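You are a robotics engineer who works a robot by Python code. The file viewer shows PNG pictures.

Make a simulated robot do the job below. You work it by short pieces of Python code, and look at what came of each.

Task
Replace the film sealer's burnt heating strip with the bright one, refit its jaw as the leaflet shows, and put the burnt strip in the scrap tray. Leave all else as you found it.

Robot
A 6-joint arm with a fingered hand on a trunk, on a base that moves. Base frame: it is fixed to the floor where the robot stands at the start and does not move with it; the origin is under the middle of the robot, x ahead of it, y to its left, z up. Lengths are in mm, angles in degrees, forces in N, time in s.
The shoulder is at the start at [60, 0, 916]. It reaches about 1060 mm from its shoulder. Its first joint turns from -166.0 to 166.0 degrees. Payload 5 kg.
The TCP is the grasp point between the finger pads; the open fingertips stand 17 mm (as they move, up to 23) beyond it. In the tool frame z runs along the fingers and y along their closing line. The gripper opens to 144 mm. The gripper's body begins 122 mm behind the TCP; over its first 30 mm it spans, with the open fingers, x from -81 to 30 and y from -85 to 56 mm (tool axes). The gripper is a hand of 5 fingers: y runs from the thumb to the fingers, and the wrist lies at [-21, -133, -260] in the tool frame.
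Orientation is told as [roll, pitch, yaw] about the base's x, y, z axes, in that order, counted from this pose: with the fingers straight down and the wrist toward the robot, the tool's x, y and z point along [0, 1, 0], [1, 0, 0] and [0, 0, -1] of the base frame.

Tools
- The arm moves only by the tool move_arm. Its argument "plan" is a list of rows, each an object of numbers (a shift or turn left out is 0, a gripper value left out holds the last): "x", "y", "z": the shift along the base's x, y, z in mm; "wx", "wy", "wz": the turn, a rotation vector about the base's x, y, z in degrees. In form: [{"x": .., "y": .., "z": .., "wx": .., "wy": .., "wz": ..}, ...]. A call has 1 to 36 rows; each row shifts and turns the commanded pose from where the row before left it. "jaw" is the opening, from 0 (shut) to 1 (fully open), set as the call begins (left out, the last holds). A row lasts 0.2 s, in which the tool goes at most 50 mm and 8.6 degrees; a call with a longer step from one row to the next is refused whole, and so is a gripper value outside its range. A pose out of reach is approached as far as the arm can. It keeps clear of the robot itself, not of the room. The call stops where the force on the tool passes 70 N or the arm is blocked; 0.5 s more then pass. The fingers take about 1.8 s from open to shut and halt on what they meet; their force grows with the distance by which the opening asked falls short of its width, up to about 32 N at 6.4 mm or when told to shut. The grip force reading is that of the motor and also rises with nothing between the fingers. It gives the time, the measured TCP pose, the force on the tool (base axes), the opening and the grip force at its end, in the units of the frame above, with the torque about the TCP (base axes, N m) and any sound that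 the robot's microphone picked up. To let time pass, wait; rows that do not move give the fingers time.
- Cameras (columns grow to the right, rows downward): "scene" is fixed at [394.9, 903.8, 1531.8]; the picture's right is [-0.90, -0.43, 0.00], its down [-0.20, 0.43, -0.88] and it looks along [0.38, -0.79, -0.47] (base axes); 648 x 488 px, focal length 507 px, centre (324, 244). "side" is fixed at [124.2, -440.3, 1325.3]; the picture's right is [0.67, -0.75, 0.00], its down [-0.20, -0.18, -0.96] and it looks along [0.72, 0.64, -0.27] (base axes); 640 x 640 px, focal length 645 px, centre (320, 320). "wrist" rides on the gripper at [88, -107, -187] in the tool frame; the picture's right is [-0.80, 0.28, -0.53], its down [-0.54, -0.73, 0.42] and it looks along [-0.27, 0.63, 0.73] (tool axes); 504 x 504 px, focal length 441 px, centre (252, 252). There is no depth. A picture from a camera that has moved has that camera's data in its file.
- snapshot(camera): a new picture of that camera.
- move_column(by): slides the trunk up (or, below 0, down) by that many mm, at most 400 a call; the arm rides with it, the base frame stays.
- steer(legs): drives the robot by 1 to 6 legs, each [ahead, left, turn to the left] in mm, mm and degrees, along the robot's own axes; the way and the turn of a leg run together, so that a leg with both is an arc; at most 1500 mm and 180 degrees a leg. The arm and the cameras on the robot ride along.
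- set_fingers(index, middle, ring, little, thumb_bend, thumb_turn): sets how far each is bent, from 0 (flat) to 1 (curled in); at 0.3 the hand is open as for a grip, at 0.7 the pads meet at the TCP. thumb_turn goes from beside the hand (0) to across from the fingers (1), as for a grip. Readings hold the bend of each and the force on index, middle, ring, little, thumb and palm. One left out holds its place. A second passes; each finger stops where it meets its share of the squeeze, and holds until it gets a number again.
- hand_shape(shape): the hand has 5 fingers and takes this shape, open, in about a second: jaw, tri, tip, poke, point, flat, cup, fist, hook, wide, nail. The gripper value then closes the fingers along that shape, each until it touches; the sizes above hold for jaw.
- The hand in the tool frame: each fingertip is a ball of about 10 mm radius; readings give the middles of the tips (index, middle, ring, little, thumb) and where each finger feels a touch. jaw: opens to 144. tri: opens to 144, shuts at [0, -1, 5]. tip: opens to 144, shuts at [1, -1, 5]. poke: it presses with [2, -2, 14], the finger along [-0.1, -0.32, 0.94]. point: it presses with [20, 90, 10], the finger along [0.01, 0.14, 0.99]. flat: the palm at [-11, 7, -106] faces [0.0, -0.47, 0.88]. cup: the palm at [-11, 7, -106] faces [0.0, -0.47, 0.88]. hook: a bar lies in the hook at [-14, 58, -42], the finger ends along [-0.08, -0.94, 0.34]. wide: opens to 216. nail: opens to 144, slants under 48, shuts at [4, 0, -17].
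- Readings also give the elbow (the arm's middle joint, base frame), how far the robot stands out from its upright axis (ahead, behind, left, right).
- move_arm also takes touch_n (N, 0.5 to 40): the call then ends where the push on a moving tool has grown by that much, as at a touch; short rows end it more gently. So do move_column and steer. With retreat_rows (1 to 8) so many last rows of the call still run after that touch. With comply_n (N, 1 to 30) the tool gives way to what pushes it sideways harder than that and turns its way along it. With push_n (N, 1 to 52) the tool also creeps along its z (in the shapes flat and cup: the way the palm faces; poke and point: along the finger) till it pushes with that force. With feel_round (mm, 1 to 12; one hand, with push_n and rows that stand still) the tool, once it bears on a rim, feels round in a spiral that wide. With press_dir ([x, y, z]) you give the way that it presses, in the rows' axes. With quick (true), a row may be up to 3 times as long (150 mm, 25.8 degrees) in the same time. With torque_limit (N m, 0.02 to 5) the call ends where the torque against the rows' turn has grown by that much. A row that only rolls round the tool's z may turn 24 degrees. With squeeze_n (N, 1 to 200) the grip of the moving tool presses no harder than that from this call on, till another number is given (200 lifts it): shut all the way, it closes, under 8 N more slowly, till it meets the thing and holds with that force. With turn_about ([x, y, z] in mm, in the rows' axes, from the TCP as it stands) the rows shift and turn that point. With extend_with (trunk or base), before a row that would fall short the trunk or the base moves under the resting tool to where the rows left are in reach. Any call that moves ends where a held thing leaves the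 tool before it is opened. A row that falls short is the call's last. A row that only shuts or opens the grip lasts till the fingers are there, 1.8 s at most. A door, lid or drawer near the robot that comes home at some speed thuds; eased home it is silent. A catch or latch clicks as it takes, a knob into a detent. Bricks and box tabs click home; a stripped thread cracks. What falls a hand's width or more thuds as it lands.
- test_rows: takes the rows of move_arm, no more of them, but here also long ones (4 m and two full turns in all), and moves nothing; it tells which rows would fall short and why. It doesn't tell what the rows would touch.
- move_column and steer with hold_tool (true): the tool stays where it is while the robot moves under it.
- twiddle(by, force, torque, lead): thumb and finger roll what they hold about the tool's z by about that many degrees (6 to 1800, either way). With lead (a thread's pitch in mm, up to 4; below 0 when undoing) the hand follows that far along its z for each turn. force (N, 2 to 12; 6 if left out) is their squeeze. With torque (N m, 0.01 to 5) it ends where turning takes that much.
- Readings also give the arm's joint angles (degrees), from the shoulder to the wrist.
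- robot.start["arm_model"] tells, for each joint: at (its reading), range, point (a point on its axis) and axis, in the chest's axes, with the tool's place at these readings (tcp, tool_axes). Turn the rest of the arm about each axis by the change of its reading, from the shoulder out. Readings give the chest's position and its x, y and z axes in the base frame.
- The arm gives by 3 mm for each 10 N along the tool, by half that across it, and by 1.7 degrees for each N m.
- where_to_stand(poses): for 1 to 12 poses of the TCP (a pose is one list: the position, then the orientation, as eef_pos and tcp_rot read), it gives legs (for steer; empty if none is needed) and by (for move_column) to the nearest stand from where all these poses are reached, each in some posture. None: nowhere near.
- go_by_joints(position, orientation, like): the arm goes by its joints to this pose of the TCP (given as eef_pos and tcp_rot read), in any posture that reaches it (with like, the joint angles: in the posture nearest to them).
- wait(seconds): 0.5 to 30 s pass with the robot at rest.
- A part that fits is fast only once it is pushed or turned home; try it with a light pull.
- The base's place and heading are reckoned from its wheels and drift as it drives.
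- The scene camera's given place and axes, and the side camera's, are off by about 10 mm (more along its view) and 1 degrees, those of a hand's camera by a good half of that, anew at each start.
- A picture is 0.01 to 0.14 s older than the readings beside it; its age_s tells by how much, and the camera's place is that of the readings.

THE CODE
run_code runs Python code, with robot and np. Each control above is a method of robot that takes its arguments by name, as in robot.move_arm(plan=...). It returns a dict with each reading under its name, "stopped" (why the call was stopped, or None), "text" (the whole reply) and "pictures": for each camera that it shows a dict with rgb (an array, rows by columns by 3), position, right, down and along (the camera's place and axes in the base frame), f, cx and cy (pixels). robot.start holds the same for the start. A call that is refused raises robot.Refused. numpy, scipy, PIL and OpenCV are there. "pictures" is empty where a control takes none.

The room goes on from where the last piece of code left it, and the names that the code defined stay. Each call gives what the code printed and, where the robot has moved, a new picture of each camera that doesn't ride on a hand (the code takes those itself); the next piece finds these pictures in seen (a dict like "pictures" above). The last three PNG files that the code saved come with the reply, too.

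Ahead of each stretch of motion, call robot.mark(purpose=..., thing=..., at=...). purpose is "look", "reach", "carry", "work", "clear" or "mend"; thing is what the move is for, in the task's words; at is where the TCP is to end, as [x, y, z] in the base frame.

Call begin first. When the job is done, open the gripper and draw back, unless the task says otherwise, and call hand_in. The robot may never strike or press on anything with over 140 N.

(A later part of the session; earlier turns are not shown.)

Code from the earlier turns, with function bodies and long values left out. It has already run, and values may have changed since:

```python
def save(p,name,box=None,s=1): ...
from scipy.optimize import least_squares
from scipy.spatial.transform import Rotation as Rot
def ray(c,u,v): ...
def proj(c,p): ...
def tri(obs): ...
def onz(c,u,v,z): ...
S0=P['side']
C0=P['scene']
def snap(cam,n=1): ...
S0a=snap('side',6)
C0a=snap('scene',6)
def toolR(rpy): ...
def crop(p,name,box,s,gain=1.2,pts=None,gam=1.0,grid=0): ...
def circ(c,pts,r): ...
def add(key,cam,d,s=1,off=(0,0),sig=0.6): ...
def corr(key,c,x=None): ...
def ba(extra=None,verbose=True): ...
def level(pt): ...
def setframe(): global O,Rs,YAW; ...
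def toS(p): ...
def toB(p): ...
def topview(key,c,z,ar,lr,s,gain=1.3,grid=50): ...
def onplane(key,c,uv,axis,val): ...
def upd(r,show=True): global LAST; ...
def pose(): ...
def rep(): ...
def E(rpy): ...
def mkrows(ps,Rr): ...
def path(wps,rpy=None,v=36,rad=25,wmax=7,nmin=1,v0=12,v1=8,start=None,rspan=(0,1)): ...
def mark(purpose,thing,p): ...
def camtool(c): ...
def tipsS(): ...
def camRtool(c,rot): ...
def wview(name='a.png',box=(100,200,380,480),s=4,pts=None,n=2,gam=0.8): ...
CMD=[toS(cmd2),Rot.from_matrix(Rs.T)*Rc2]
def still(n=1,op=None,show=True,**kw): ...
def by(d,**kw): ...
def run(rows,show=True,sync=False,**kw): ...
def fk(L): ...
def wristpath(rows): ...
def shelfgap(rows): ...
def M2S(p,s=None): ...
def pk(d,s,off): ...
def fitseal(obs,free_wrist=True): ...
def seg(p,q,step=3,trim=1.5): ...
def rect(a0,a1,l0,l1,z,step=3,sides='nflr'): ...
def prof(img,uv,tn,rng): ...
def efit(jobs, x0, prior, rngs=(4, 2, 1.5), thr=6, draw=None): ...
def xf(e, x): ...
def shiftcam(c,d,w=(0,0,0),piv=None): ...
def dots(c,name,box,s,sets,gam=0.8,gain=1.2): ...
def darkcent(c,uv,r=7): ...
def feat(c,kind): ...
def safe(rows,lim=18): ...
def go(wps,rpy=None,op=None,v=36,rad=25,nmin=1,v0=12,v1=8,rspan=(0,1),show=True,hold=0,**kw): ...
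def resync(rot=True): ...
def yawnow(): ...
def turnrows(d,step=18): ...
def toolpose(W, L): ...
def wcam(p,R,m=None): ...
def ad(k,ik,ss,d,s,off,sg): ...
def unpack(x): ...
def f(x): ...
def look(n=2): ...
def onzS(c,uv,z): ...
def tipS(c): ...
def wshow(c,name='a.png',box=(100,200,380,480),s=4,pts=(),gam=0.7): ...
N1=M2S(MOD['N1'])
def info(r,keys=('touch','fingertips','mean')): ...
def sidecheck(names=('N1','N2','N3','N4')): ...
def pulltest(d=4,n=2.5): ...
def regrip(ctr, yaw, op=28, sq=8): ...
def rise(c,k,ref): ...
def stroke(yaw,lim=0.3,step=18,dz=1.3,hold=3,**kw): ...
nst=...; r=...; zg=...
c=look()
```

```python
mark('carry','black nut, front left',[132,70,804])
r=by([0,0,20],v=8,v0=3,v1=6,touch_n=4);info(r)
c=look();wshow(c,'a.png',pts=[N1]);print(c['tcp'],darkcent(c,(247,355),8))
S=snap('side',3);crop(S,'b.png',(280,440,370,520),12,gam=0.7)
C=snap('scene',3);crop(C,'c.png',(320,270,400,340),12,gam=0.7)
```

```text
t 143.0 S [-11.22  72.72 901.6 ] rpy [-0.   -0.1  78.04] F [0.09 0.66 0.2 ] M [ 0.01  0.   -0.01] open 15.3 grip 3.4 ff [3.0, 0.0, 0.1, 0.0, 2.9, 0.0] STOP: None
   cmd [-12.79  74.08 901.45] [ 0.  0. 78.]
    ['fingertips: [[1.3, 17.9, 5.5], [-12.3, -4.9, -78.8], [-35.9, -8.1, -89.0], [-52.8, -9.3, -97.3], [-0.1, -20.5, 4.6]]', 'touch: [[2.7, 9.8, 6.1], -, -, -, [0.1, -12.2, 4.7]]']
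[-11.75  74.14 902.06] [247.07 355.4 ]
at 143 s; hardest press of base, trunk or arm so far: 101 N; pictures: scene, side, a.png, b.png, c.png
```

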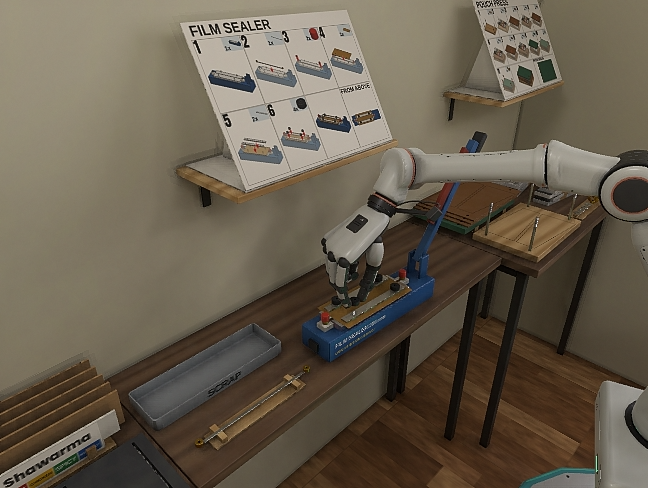

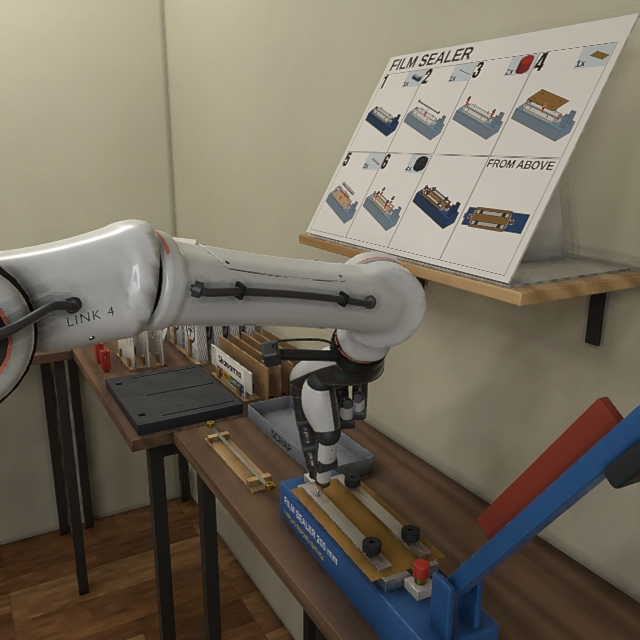

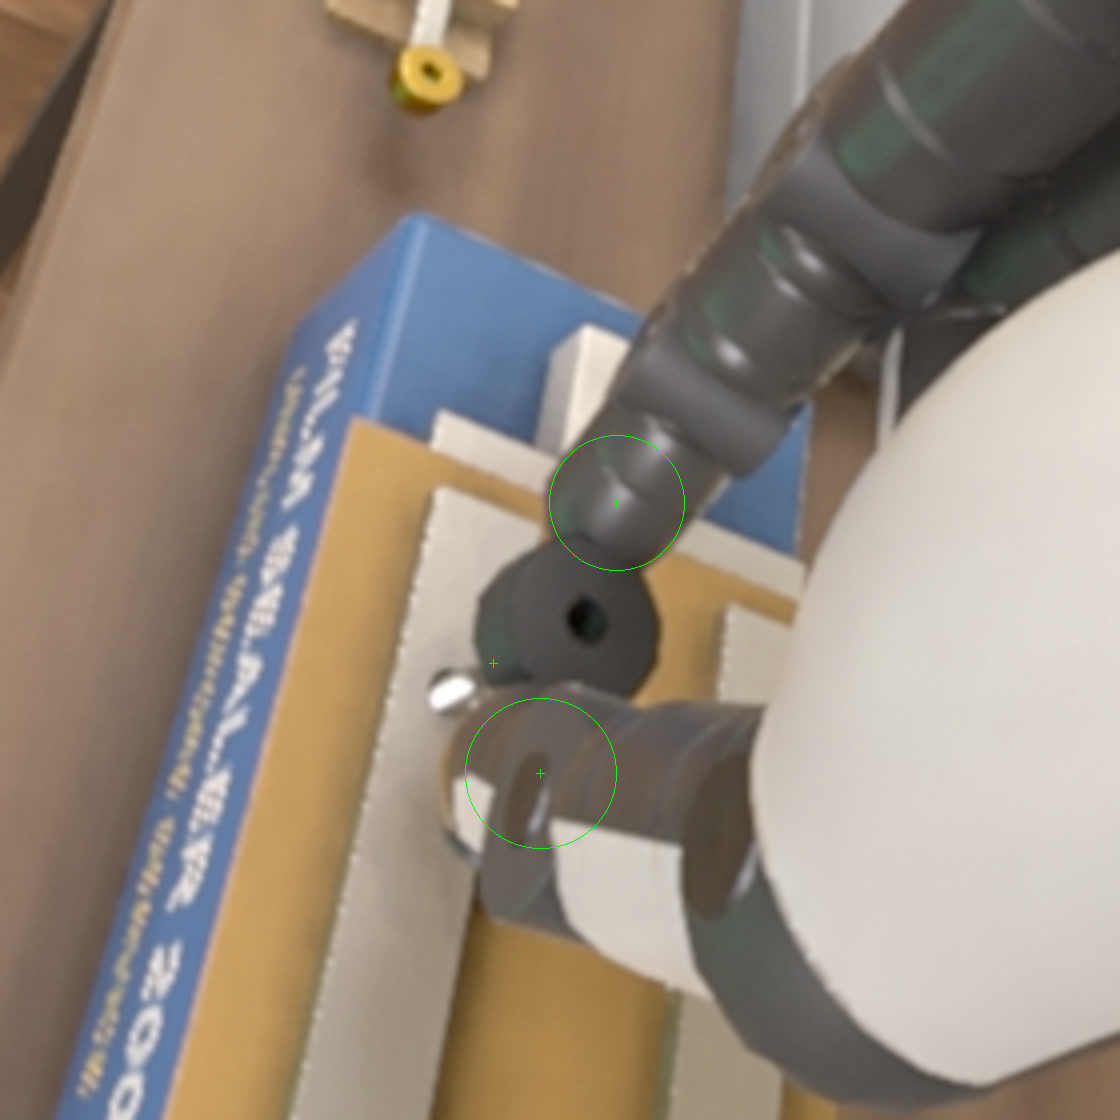

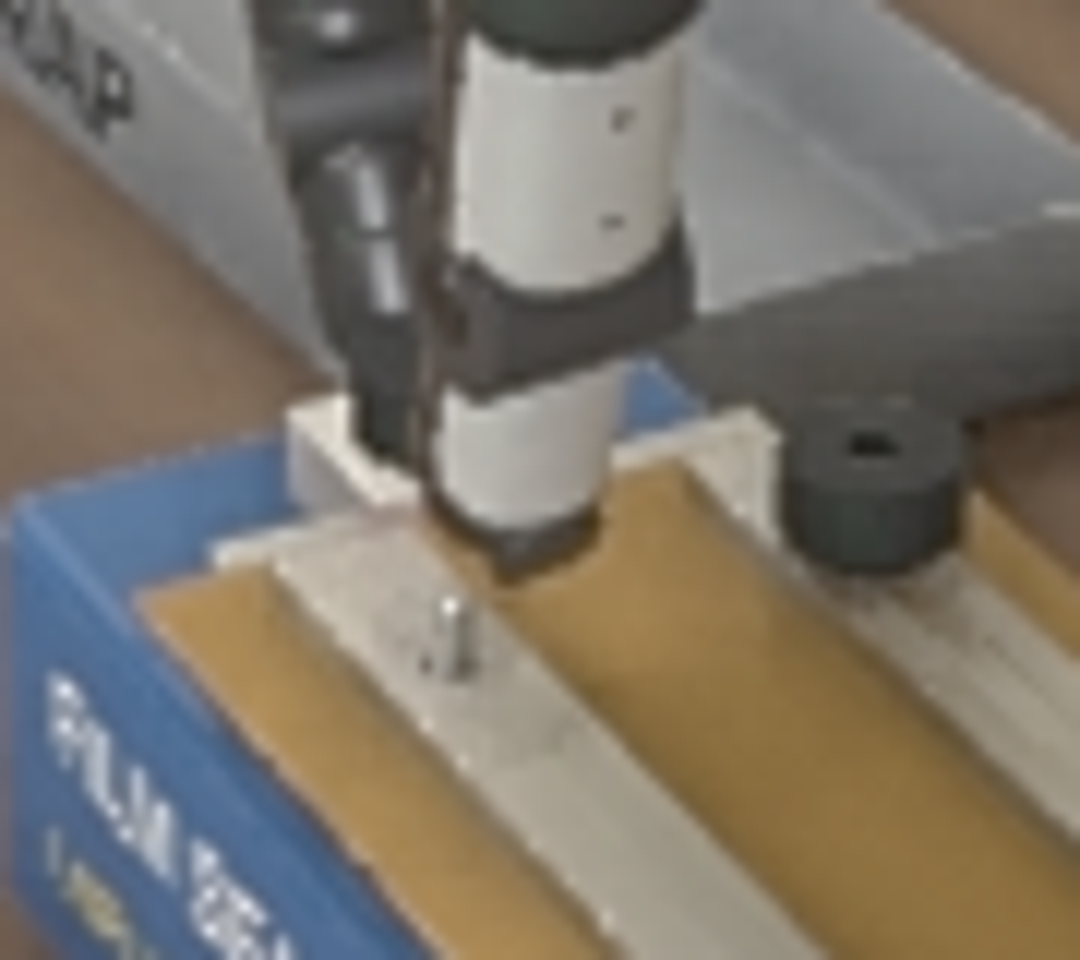

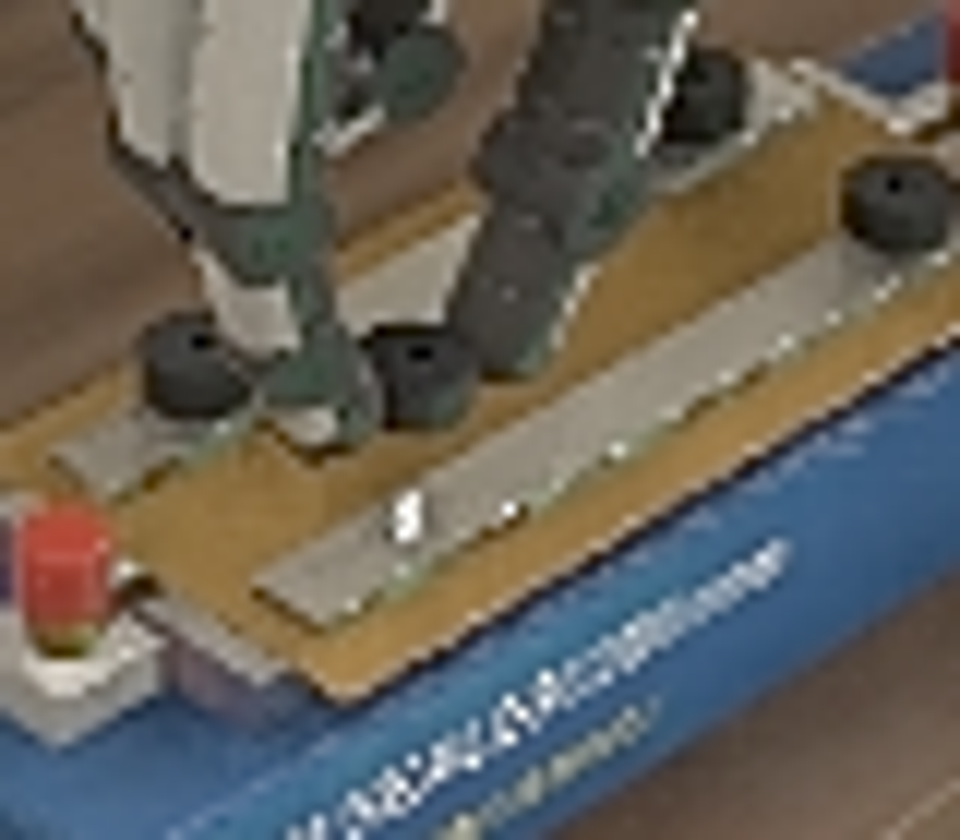

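```python
PARK=dict(N1=[133,70],N2=[184,100],N3=[133,-30],N4=[184,-60])
def carry_rows(pk_,z_end=812):
    p=CMD[0]
    r1=path([[55,pk_[1]*0.5+p[1]*0.5,p[2]+2]],rpy=[0,0,8],start=tuple(CMD),v0=20,v1=40,wmax=8.3)
    wps=[[131,pk_[1],p[2]+2],[133,pk_[1],826]]+([[pk_[0],pk_[1],826]] if pk_[0]>140 else [])+[[pk_[0],pk_[1],z_end]]
    r2=path(wps,rpy=[0,0,0],start=(np.array([55,pk_[1]*0.5+p[1]*0.5,p[2]+2]),E([0,0,8])),v0=14,v1=8,v=32,rad=22,rspan=(0,0.4))
    return r1+r2
rows=carry_rows(PARK['N1']);print(len(rows),shelfgap(rows).round(0));print(robot.test_rows(plan=rows)['text'])
r=run(safe(rows));info(r)
c=look();wshow(c,'a.png');print(c['tcp'],darkcent(c,(247,355),8))
C=snap('scene',3);crop(C,'c.png',(280,240,400,340),9,gam=0.7)
```

```text
17 [ 52.  63.  73.  82.  90.  96.  99. 101. 100.  89.  67.  41.  31.  43.  56.  66.  71.]
every row is in reach
fingertips at the last pose, as now bent (base frame): [[865.0, 17.0, 806.0], [839.0, 11.0, 891.0], [828.0, -10.0, 901.0], [822.0, -25.0, 909.0], [828.0, 28.0, 807.0]]
t 146.9 S [133.    69.93 812.2 ] rpy [0.3  0.2  0.04] F [-0.53 -0.6   0.4 ] M [-0.02  0.02 -0.02] open 17.1 grip 3.3 ff [3.2, 0.0, 0.0, 0.0, 3.2, 0.1] STOP: None
   cmd [133.  70. 812.] [ 0.  0. -0.]
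    ['fingertips: [[1.3, 17.9, 5.5], [-12.3, -4.9, -78.8], [-34.7, -7.8, -89.2], [-52.8, -9.3, -97.3], [-0.2, -20.3, 4.3]]', 'touch: [[1.7, 10.4, 6.4], -, -, -, [-1.6, -12.0, 3.2]]']
[133.43  70.34 812.23] [247.73 355.17]
at 147 s; hardest press of base, trunk or arm so far: 101 N; pictures: scene, side, a.png, c.png
```

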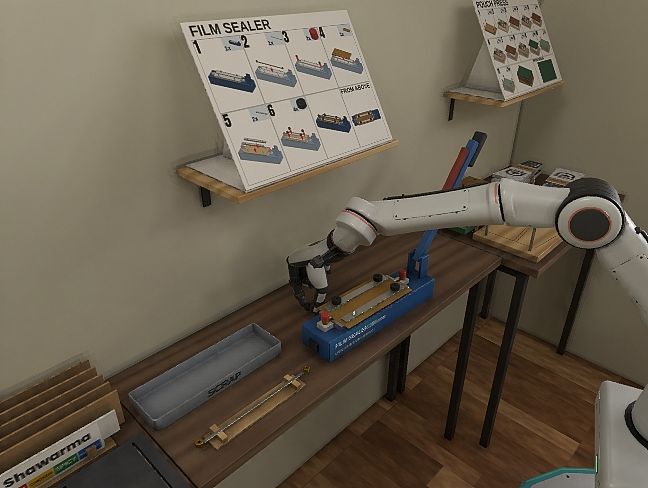

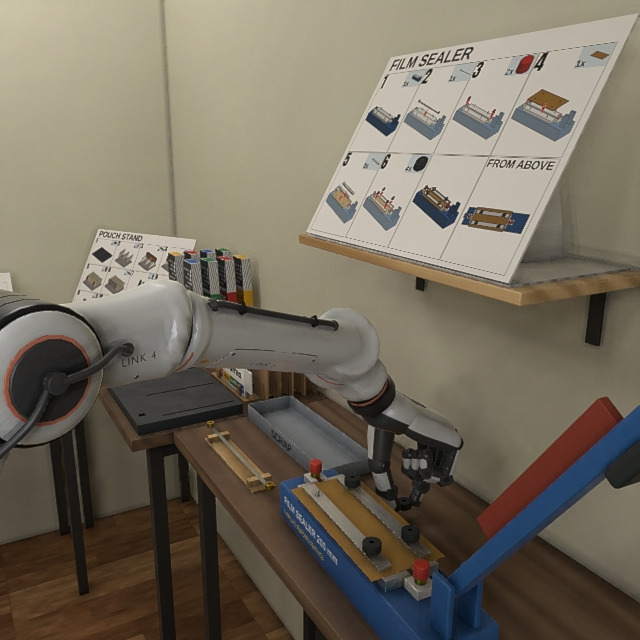

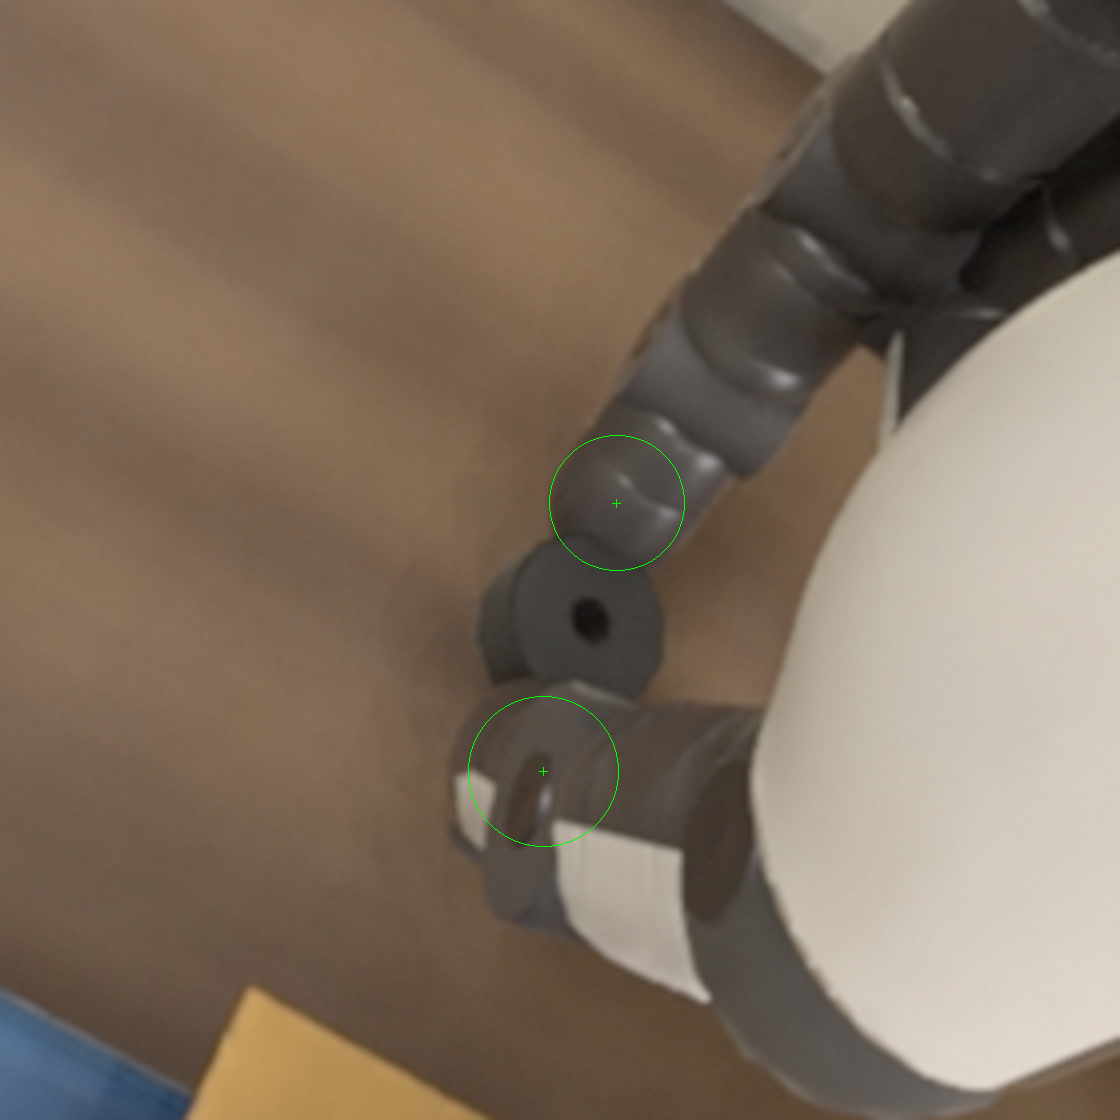

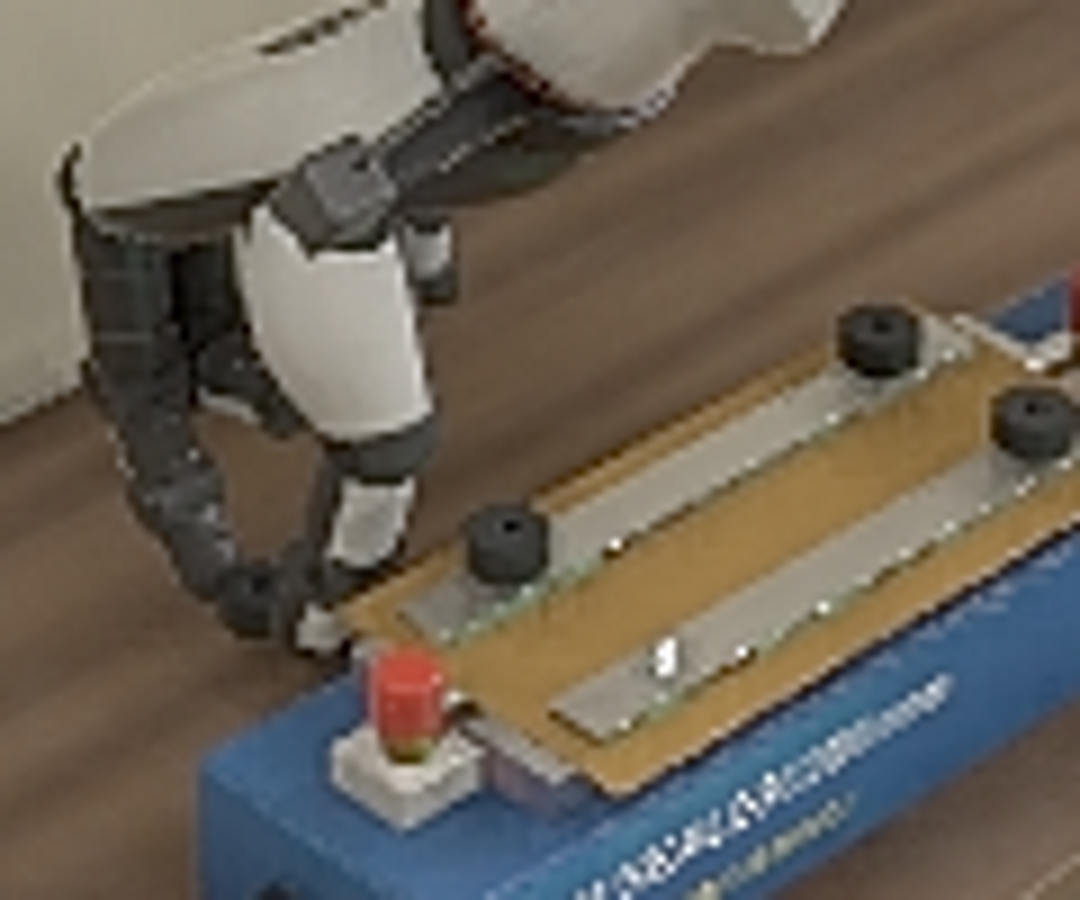

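```python
r=go([[133,70,801]],v=2.5,v0=2.5,v1=1,touch_n=2);info(r)
c0=look();wshow(c0,'b.png');print(c0['tcp'],darkcent(c0,(247,355),8))
mark('clear','black nut, front left',[133,70,804])
r=still(1,op=27);info(r)
c=look();wshow(c,'a.png');print(c['tcp'],darkcent(c,(247,355),8))
```

```text
t 148.4 S [133.35  68.89 801.4 ] rpy [0.2  0.2  0.04] F [ 0.22 -0.35 -0.9 ] M [0.   0.02 0.01] open 17.1 grip 3.9 ff [3.3, 0.1, 0.0, 0.0, 3.2, 0.0] STOP: None
   cmd [133.  70. 801.] [ 0.  0. -0.]
    ['fingertips: [[1.3, 17.9, 5.5], [-11.5, -4.6, -77.5], [-34.7, -7.8, -87.1], [-51.1, -9.9, -96.6], [-0.2, -20.3, 4.3]]', 'touch: [[1.4, 9.5, 5.6], -, -, -, [-1.4, -11.9, 4.1]]']
[133.41  69.57 800.6 ] [247.71 355.13]
t 149.9 S [133.45  68.93 801.5 ] rpy [0.2  0.2  0.04] F [ 0.22  0.29 -0.5 ] M [0.01 0.   0.  ] open 27.0 grip 0.0 ff [0.1, 0.0, 0.0, 0.0, 0.0, 0.1] STOP: None
   cmd [133.  70. 801.] [ 0.  0. -0.]
    ['mean force: [-0.07, 0.2, -0.16]', 'fingertips: [[1.0, 24.3, 6.3], [-11.8, -6.2, -68.8], [-35.2, -9.5, -78.9], [-52.2, -11.0, -89.6], [0.7, -25.4, 4.1]]']
[133.48  69.6  800.7 ] [253.12 349.23]
at 150 s; hardest press of base, trunk or arm so far: 101 N; pictures: scene, side, b.png, a.png
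```

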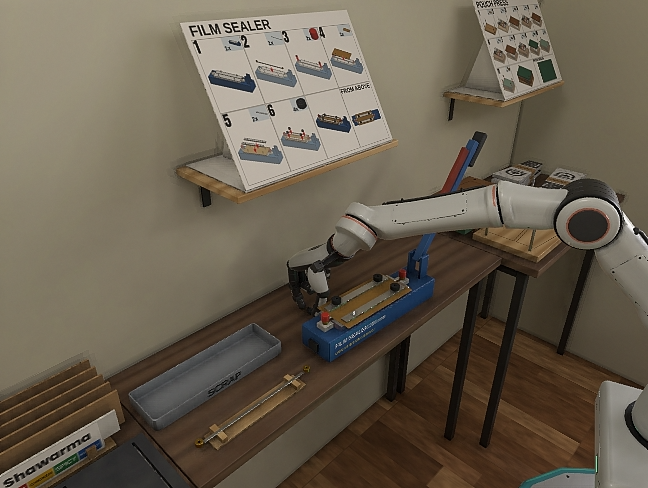

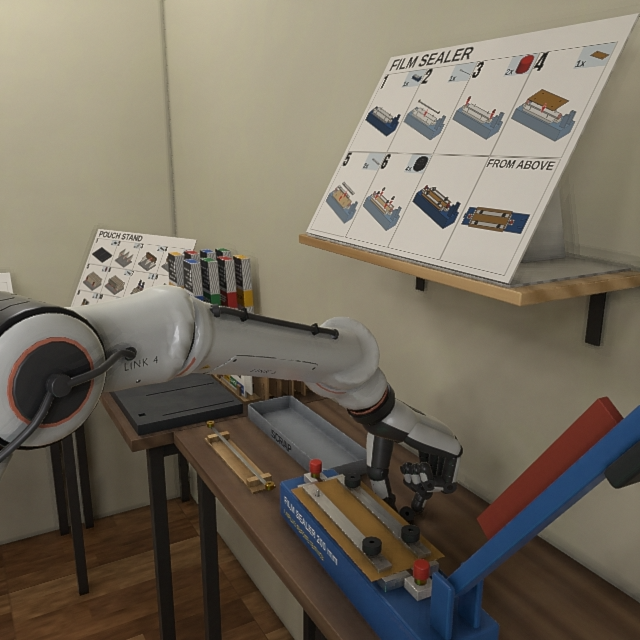

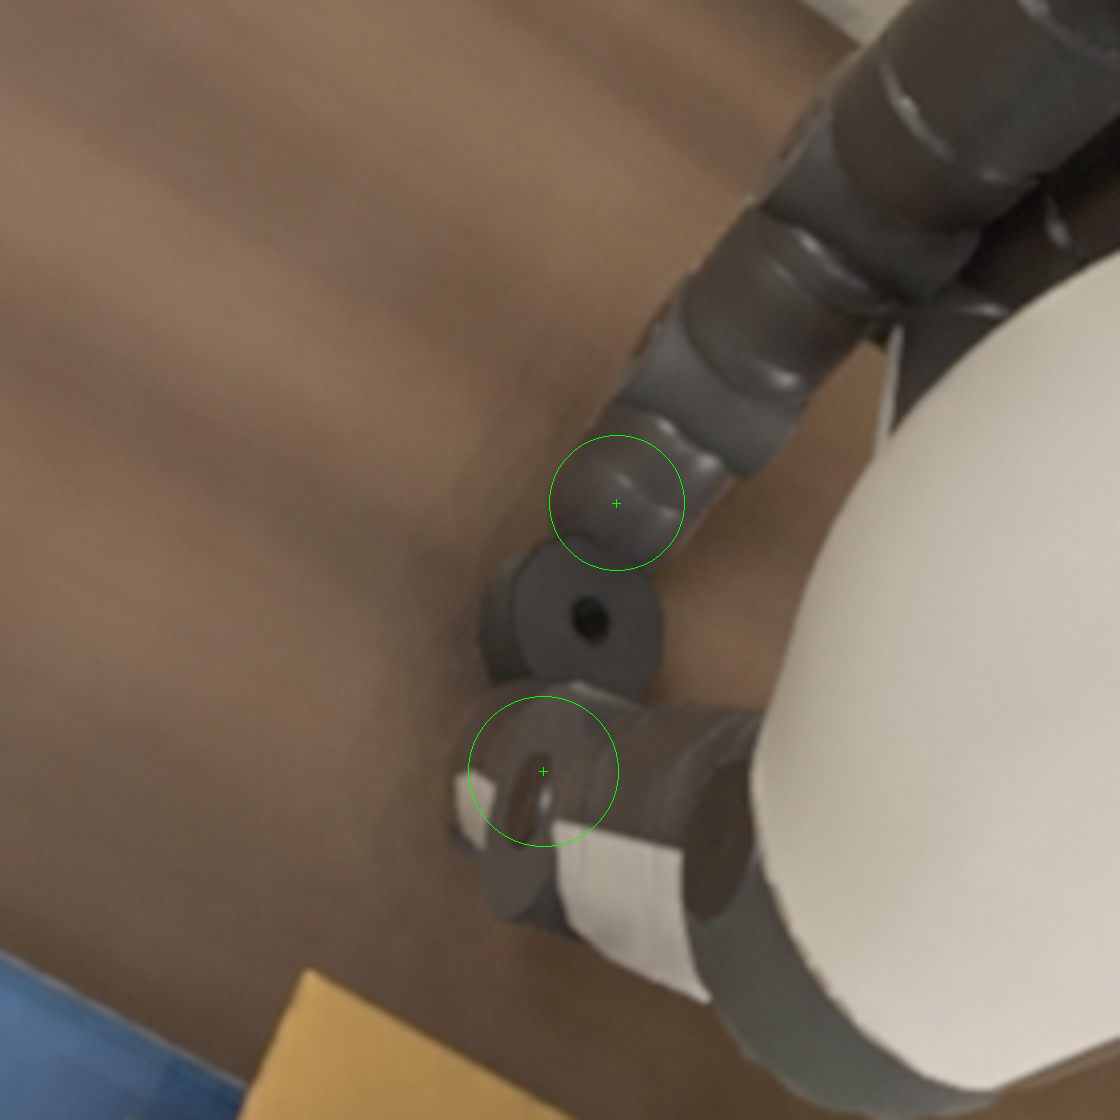

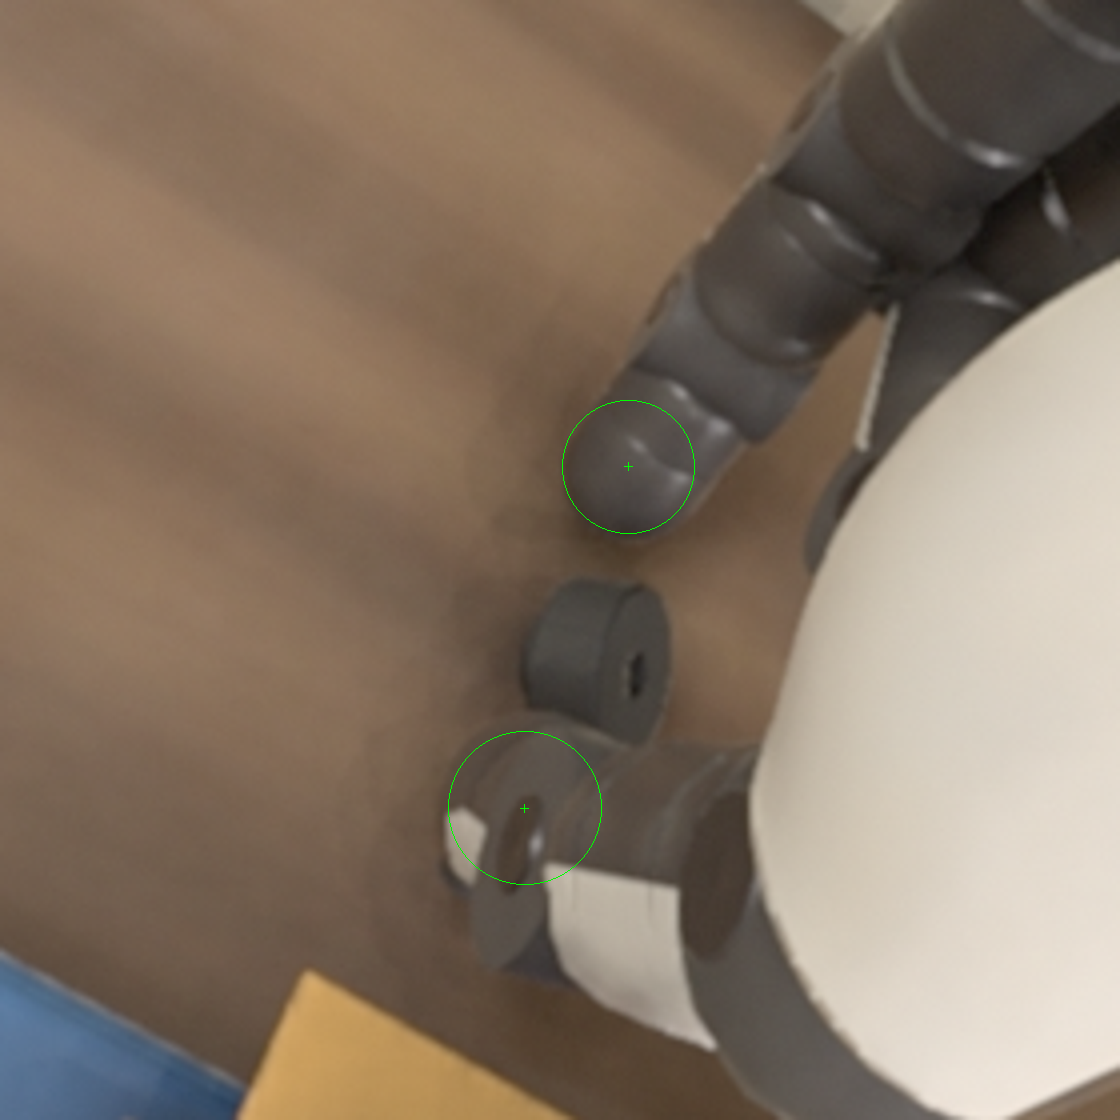

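```python
Wt=look(4);crop(Wt,'a.png',(215,330,285,400),14,gam=0.6)
S=snap('side',4);crop(S,'b.png',(375,480,435,530),16,gam=0.55)
C=snap('scene',4);crop(C,'c.png',(290,290,335,330),20,gam=0.55)
# bench height from its front edge and back edge seen by both fixed cameras
for z in (778,780,782,784,786):
    a=np.asarray(topview('scene',C0a,z,(-100,-60),(-20,120),4,grid=0)).mean((1,2));b=np.asarray(topview('side',S0a,z,(-100,-60),(-20,120),4,grid=0)).mean((1,2))
    print(z,-60-np.argmax(a)/4,-60-np.argmax(b)/4)
```

```text
778 -73.0 -88.5
780 -74.5 -89.5
782 -75.75 -90.75
784 -77.25 -92.0
786 -78.5 -93.0
at 150 s; hardest press of base, trunk or arm so far: 101 N; pictures: a.png, b.png, c.png
```

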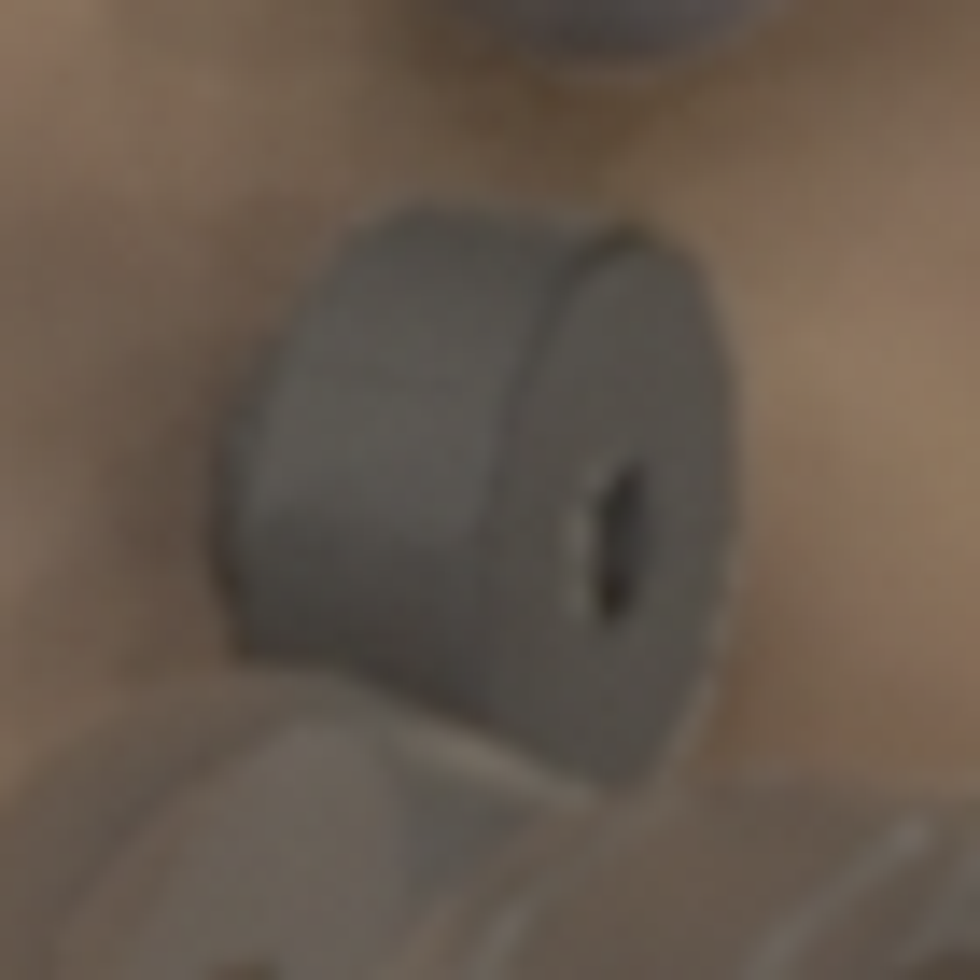

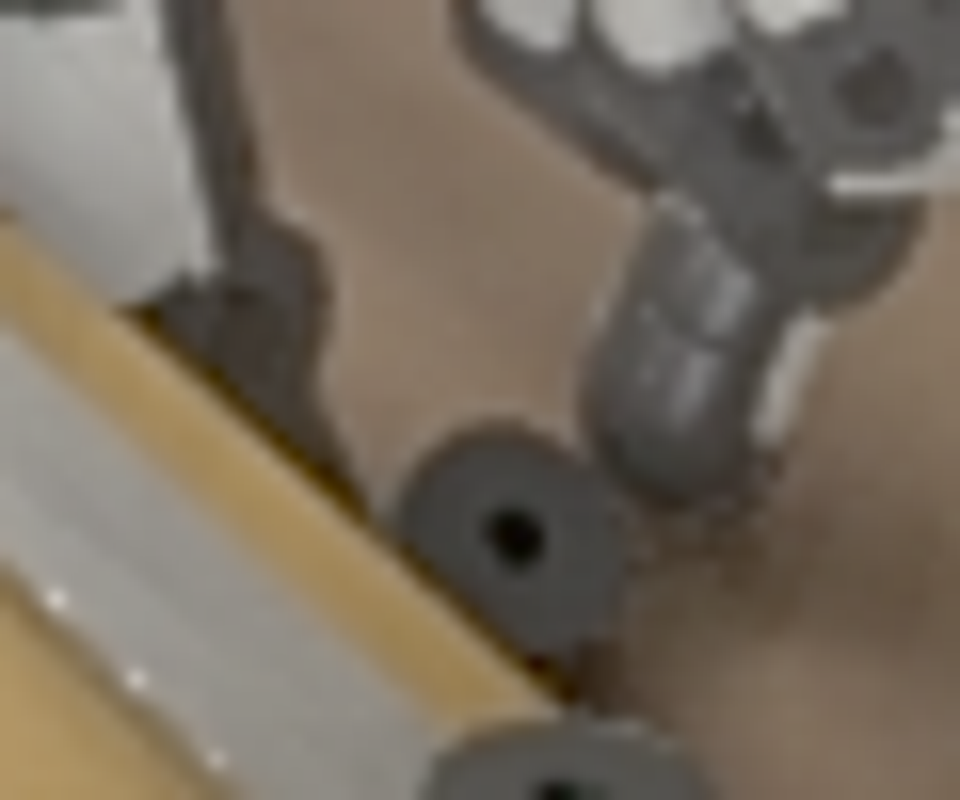

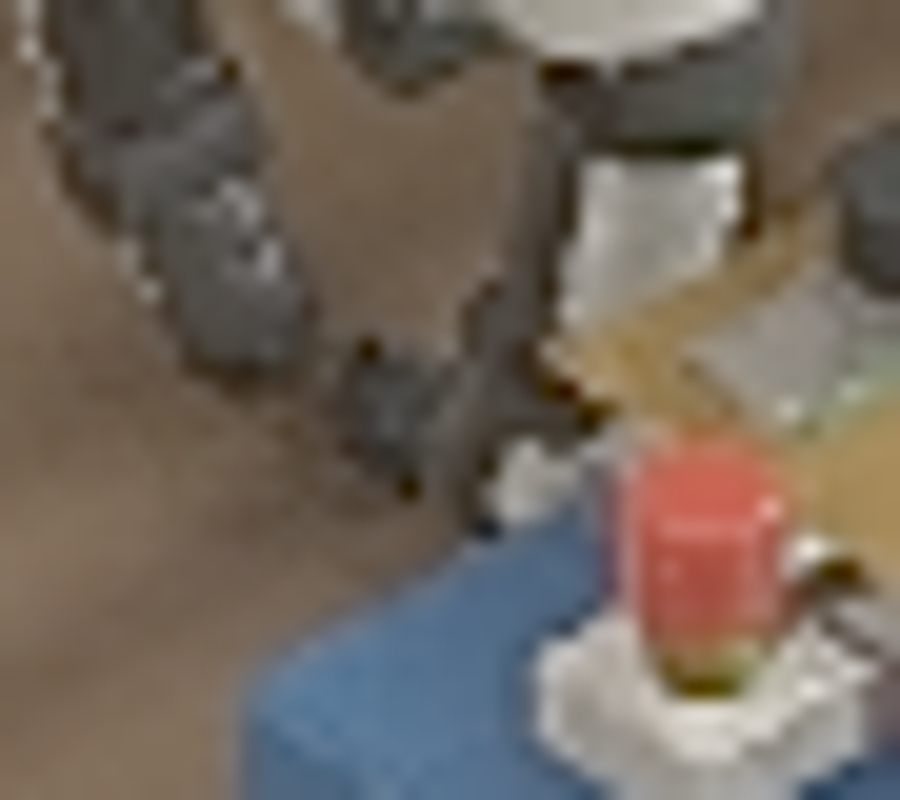

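```python
SC=corr('side',S0);CC=corr('scene',C0)
hw=np.array([617,540])/14+[215,330];hs=np.array([516,537])/16+[375,480]
p,res=tri([(Wt,hw),(SC,hs)]);print('top centre',toS(p),res,Wt['tcp'])
topw=np.array([(628,232),(690,268),(738,400),(740,520),(715,690),(640,785),(500,620),(488,520),(510,380),(560,270)])/14+[215,330]
botw=np.array([(420,203),(345,250),(270,380),(236,520),(245,650)])/14+[215,330]
def axis(x): return Rot.from_rotvec([x[0],x[1],0],degrees=True)
th=np.linspace(0,2*np.pi,240)
def ring(c,R,r,h): return c+R.apply(np.stack([r*np.cos(th),r*np.sin(th),np.full_like(th,-h)],1))
def dist(uv,q): return np.linalg.norm(uv[:,None]-q[None],axis=2).min(1)
def f(x):
    c=x[:3];R=axis(x[3:5])
    return np.r_[proj(Wt,toB(c))-hw,proj(SC,toB(c))-hs,dist(topw,proj(Wt,toB(ring(c,R,x[5],0)))),dist(botw,proj(Wt,toB(ring(c,R,x[5],x[6]))))]
s=least_squares(f,np.r_[toS(p),35,-15,10.6,10.5],diff_step=1e-4,x_scale=1);x=s.x;print(x,s.fun.round(1))
R=axis(x[3:5]);print('axis',R.apply([0,0,1]),'lowest knurl z',ring(x[:3],R,x[5],x[6])[:,2].min(),'knurl mid',x[:3]-R.apply([0,0,x[6]/2]))
NT=x.copy()
dots(Wt,'a.png',(215,330,285,400),14,[(proj(Wt,toB(ring(x[:3],R,x[5],h))),(0,255,0)) for h in (0,x[6])]+[(proj(Wt,toB(ring(x[:3],R,5,14.4))),(255,0,0))],gam=0.6)
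dots(S,'b.png',(375,480,435,530),16,[(proj(SC,toB(ring(x[:3],R,x[5],h))),(0,255,0)) for h in (0,x[6])],gam=0.6);
```

```text
top centre [130.96  60.68 794.56] [array([-0.49,  0.54]), array([ 0.2 , -0.15])] [133.48  69.6  800.7 ]
[131.74  60.71 794.68  36.52  -1.18  10.68   9.74] [ 0.  -0.9  0.6 -0.4  0.1  0.3  0.2  0.1  0.7  1.   1.1  0.3  0.4  0.6  0.6  0.7  0.2  0.5  0.3]
axis [-0.02 -0.6   0.8 ] lowest knurl z 780.5045871107969 knurl mid [131.83  63.61 790.77]
at 150 s; hardest press of base, trunk or arm so far: 101 N; pictures: a.png, b.png
```

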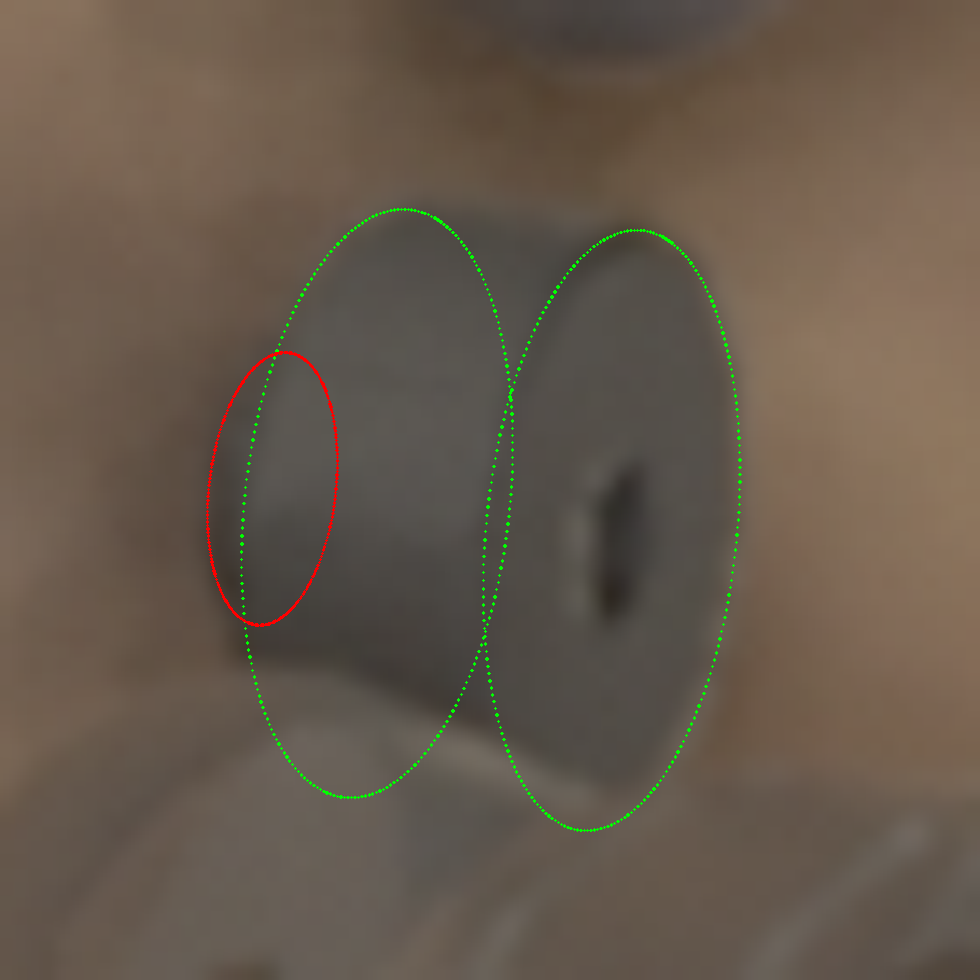

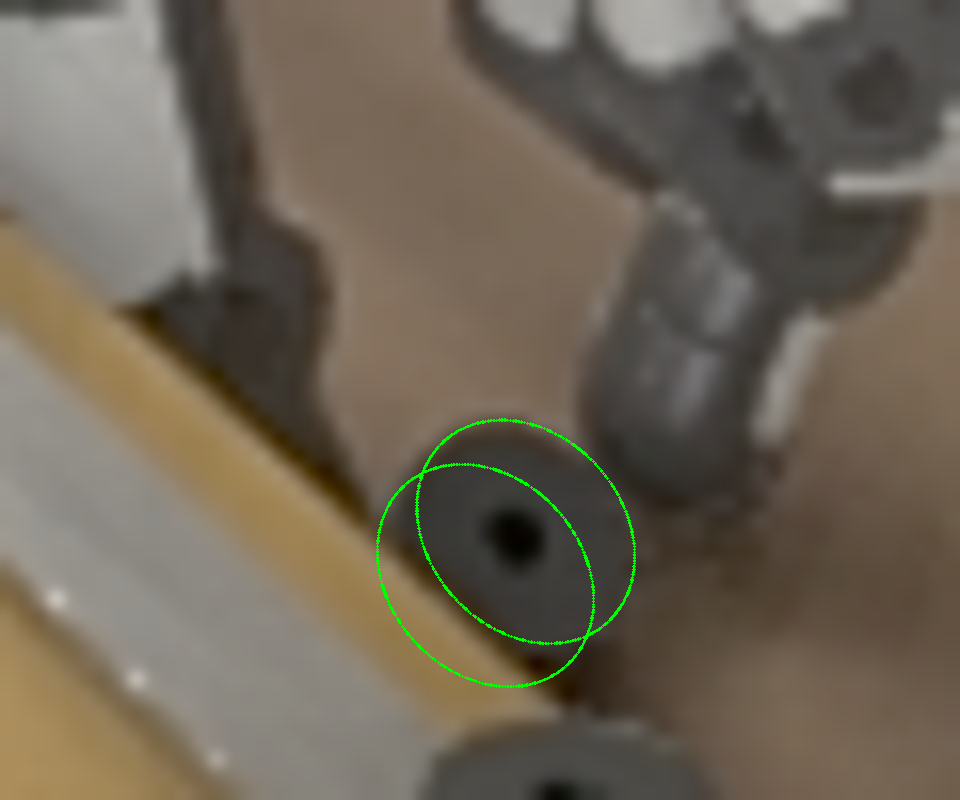

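```python
mark('mend','black nut, front left',[132.6,61,798.7])
CMD[0]=Wt['tcp'].copy()
r=go([[132.6,61.0,798.8]],rpy=[15,0,0],v=3,v0=3,v1=2,touch_n=2.5);info(r)
c=look();print(c['tcp'],tipS(c)[[0,4]]);wshow(c,'a.png',pts=[NT[:3]])
```

```text
t 151.2 S [131.35  60.81 799.5 ] rpy [15.1   0.    0.14] F [-0.35 -0.22 -0.5 ] M [-0.02 -0.03  0.  ] open 27.1 grip 0.0 ff [0.0, 0.1, 0.2, 0.0, 0.0, 0.1] STOP: None
   cmd [132.6  61.  798.8] [15.  0.  0.]
    ['fingertips: [[1.0, 24.3, 6.3], [-11.4, -6.6, -67.1], [-35.2, -9.5, -78.9], [-50.9, -12.4, -87.2], [0.7, -25.4, 4.1]]']
[131.8   61.54 799.4 ] [[156.09  64.21 793.57]
 [106.39  63.22 795.62]]
at 151 s; hardest press of base, trunk or arm so far: 101 N; pictures: scene, side, a.png
```

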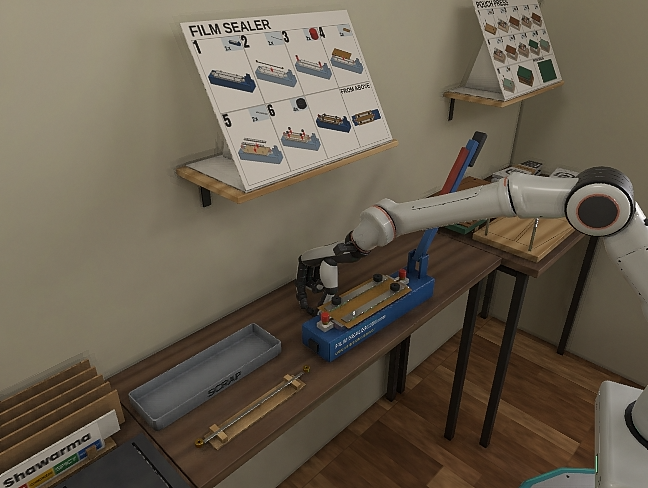

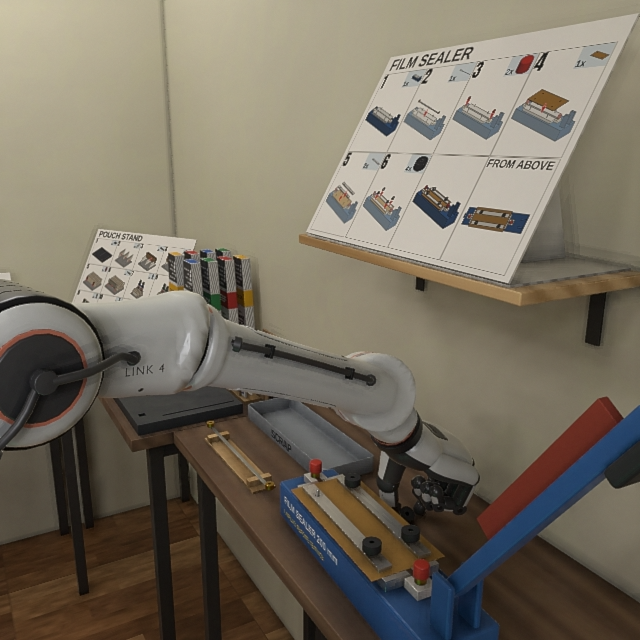

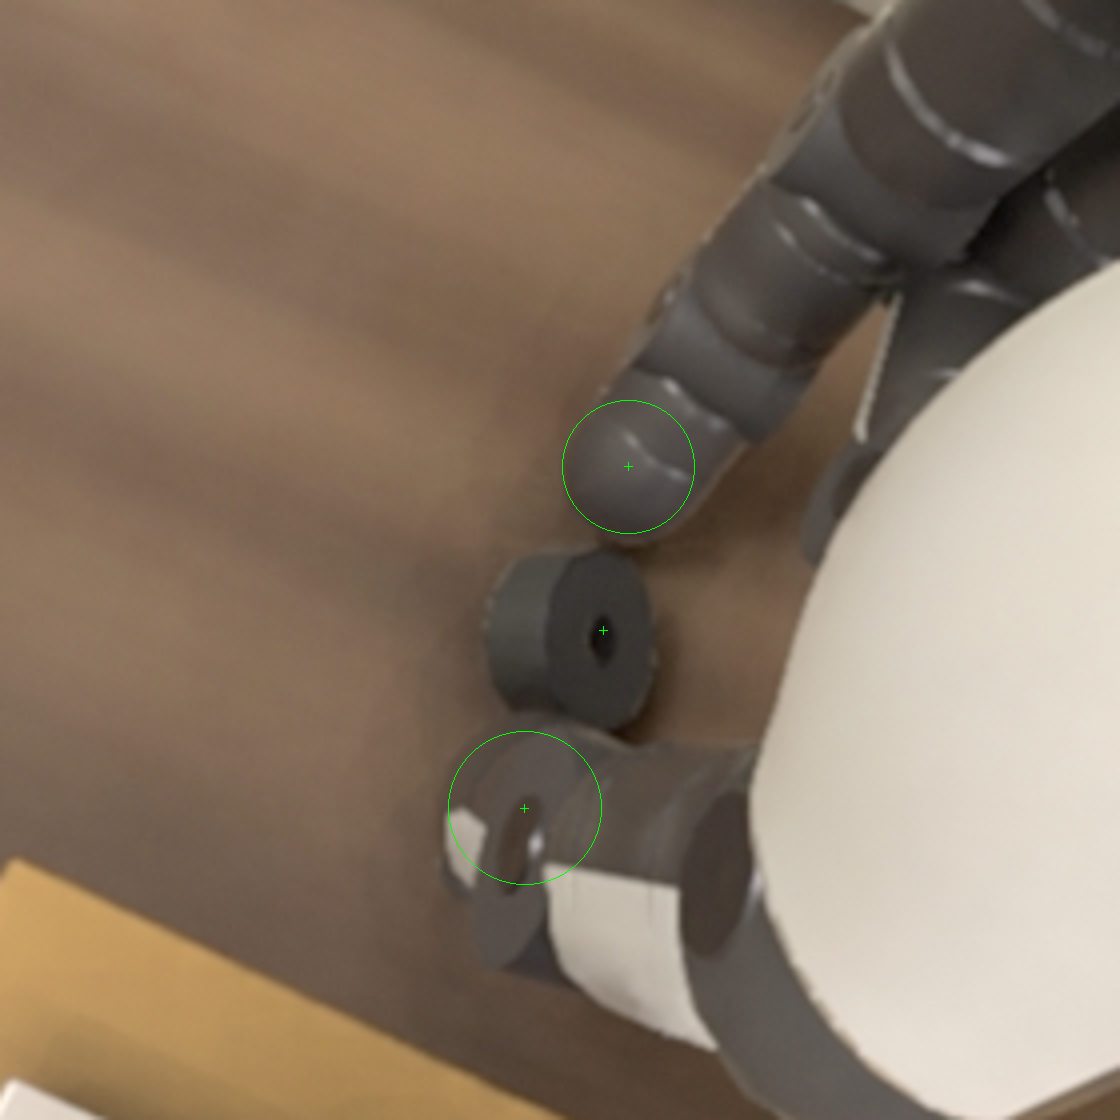

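```python
r=by([0,-1.5,-2.0],nmin=3,touch_n=2);info(r)
r=still(1,op=0,squeeze_n=4);info(r)
c=look();print(c['tcp'],tipS(c)[[0,4]]);wshow(c,'a.png',pts=[NT[:3]]);crop(c,'b.png',(215,325,285,395),14,gam=0.6)
S=snap('side',4);crop(S,'c.png',(375,480,435,530),16,gam=0.55)
```

```text
t 152.0 S [131.27  59.52 796.9 ] rpy [15.2   0.    0.14] F [-0.12 -0.57  0.5 ] M [-0.01 -0.   -0.01] open 27.3 grip 0.1 ff [0.1, 0.0, 0.0, 0.0, 0.2, 0.1] STOP: None
   cmd [132.6  59.5 796.8] [15.  0.  0.]
    ['fingertips: [[1.0, 24.3, 6.3], [-11.4, -6.6, -67.1], [-35.2, -9.5, -78.9], [-50.9, -12.4, -87.2], [0.7, -25.4, 4.1]]']
t 152.9 S [131.21  59.39 796.6 ] rpy [15.2   0.1   0.14] F [ 0.13 -0.06  1.7 ] M [ 0.01  0.04 -0.03] open 17.6 grip 4.0 ff [4.1, 0.1, 0.1, 0.0, 5.6, 0.0] STOP: None
   cmd [132.6  59.5 796.8] [15.  0.  0.]
    ['mean force: [-0.23, 0.18, 0.26]', 'fingertips: [[0.9, 16.7, 6.0], [-11.8, -5.2, -70.1], [-34.4, -10.7, -81.7], [-51.3, -12.0, -91.1], [0.2, -21.6, 3.8]]', 'touch: [[0.6, 8.2, 6.0], -, -, -, [-1.0, -14.8, 7.6]]']
[131.81  59.89 796.91] [[148.5   62.36 791.33]
 [110.2   61.03 793.33]]
at 153 s; hardest press of base, trunk or arm so far: 101 N; pictures: scene, side, a.png, b.png, c.png
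```

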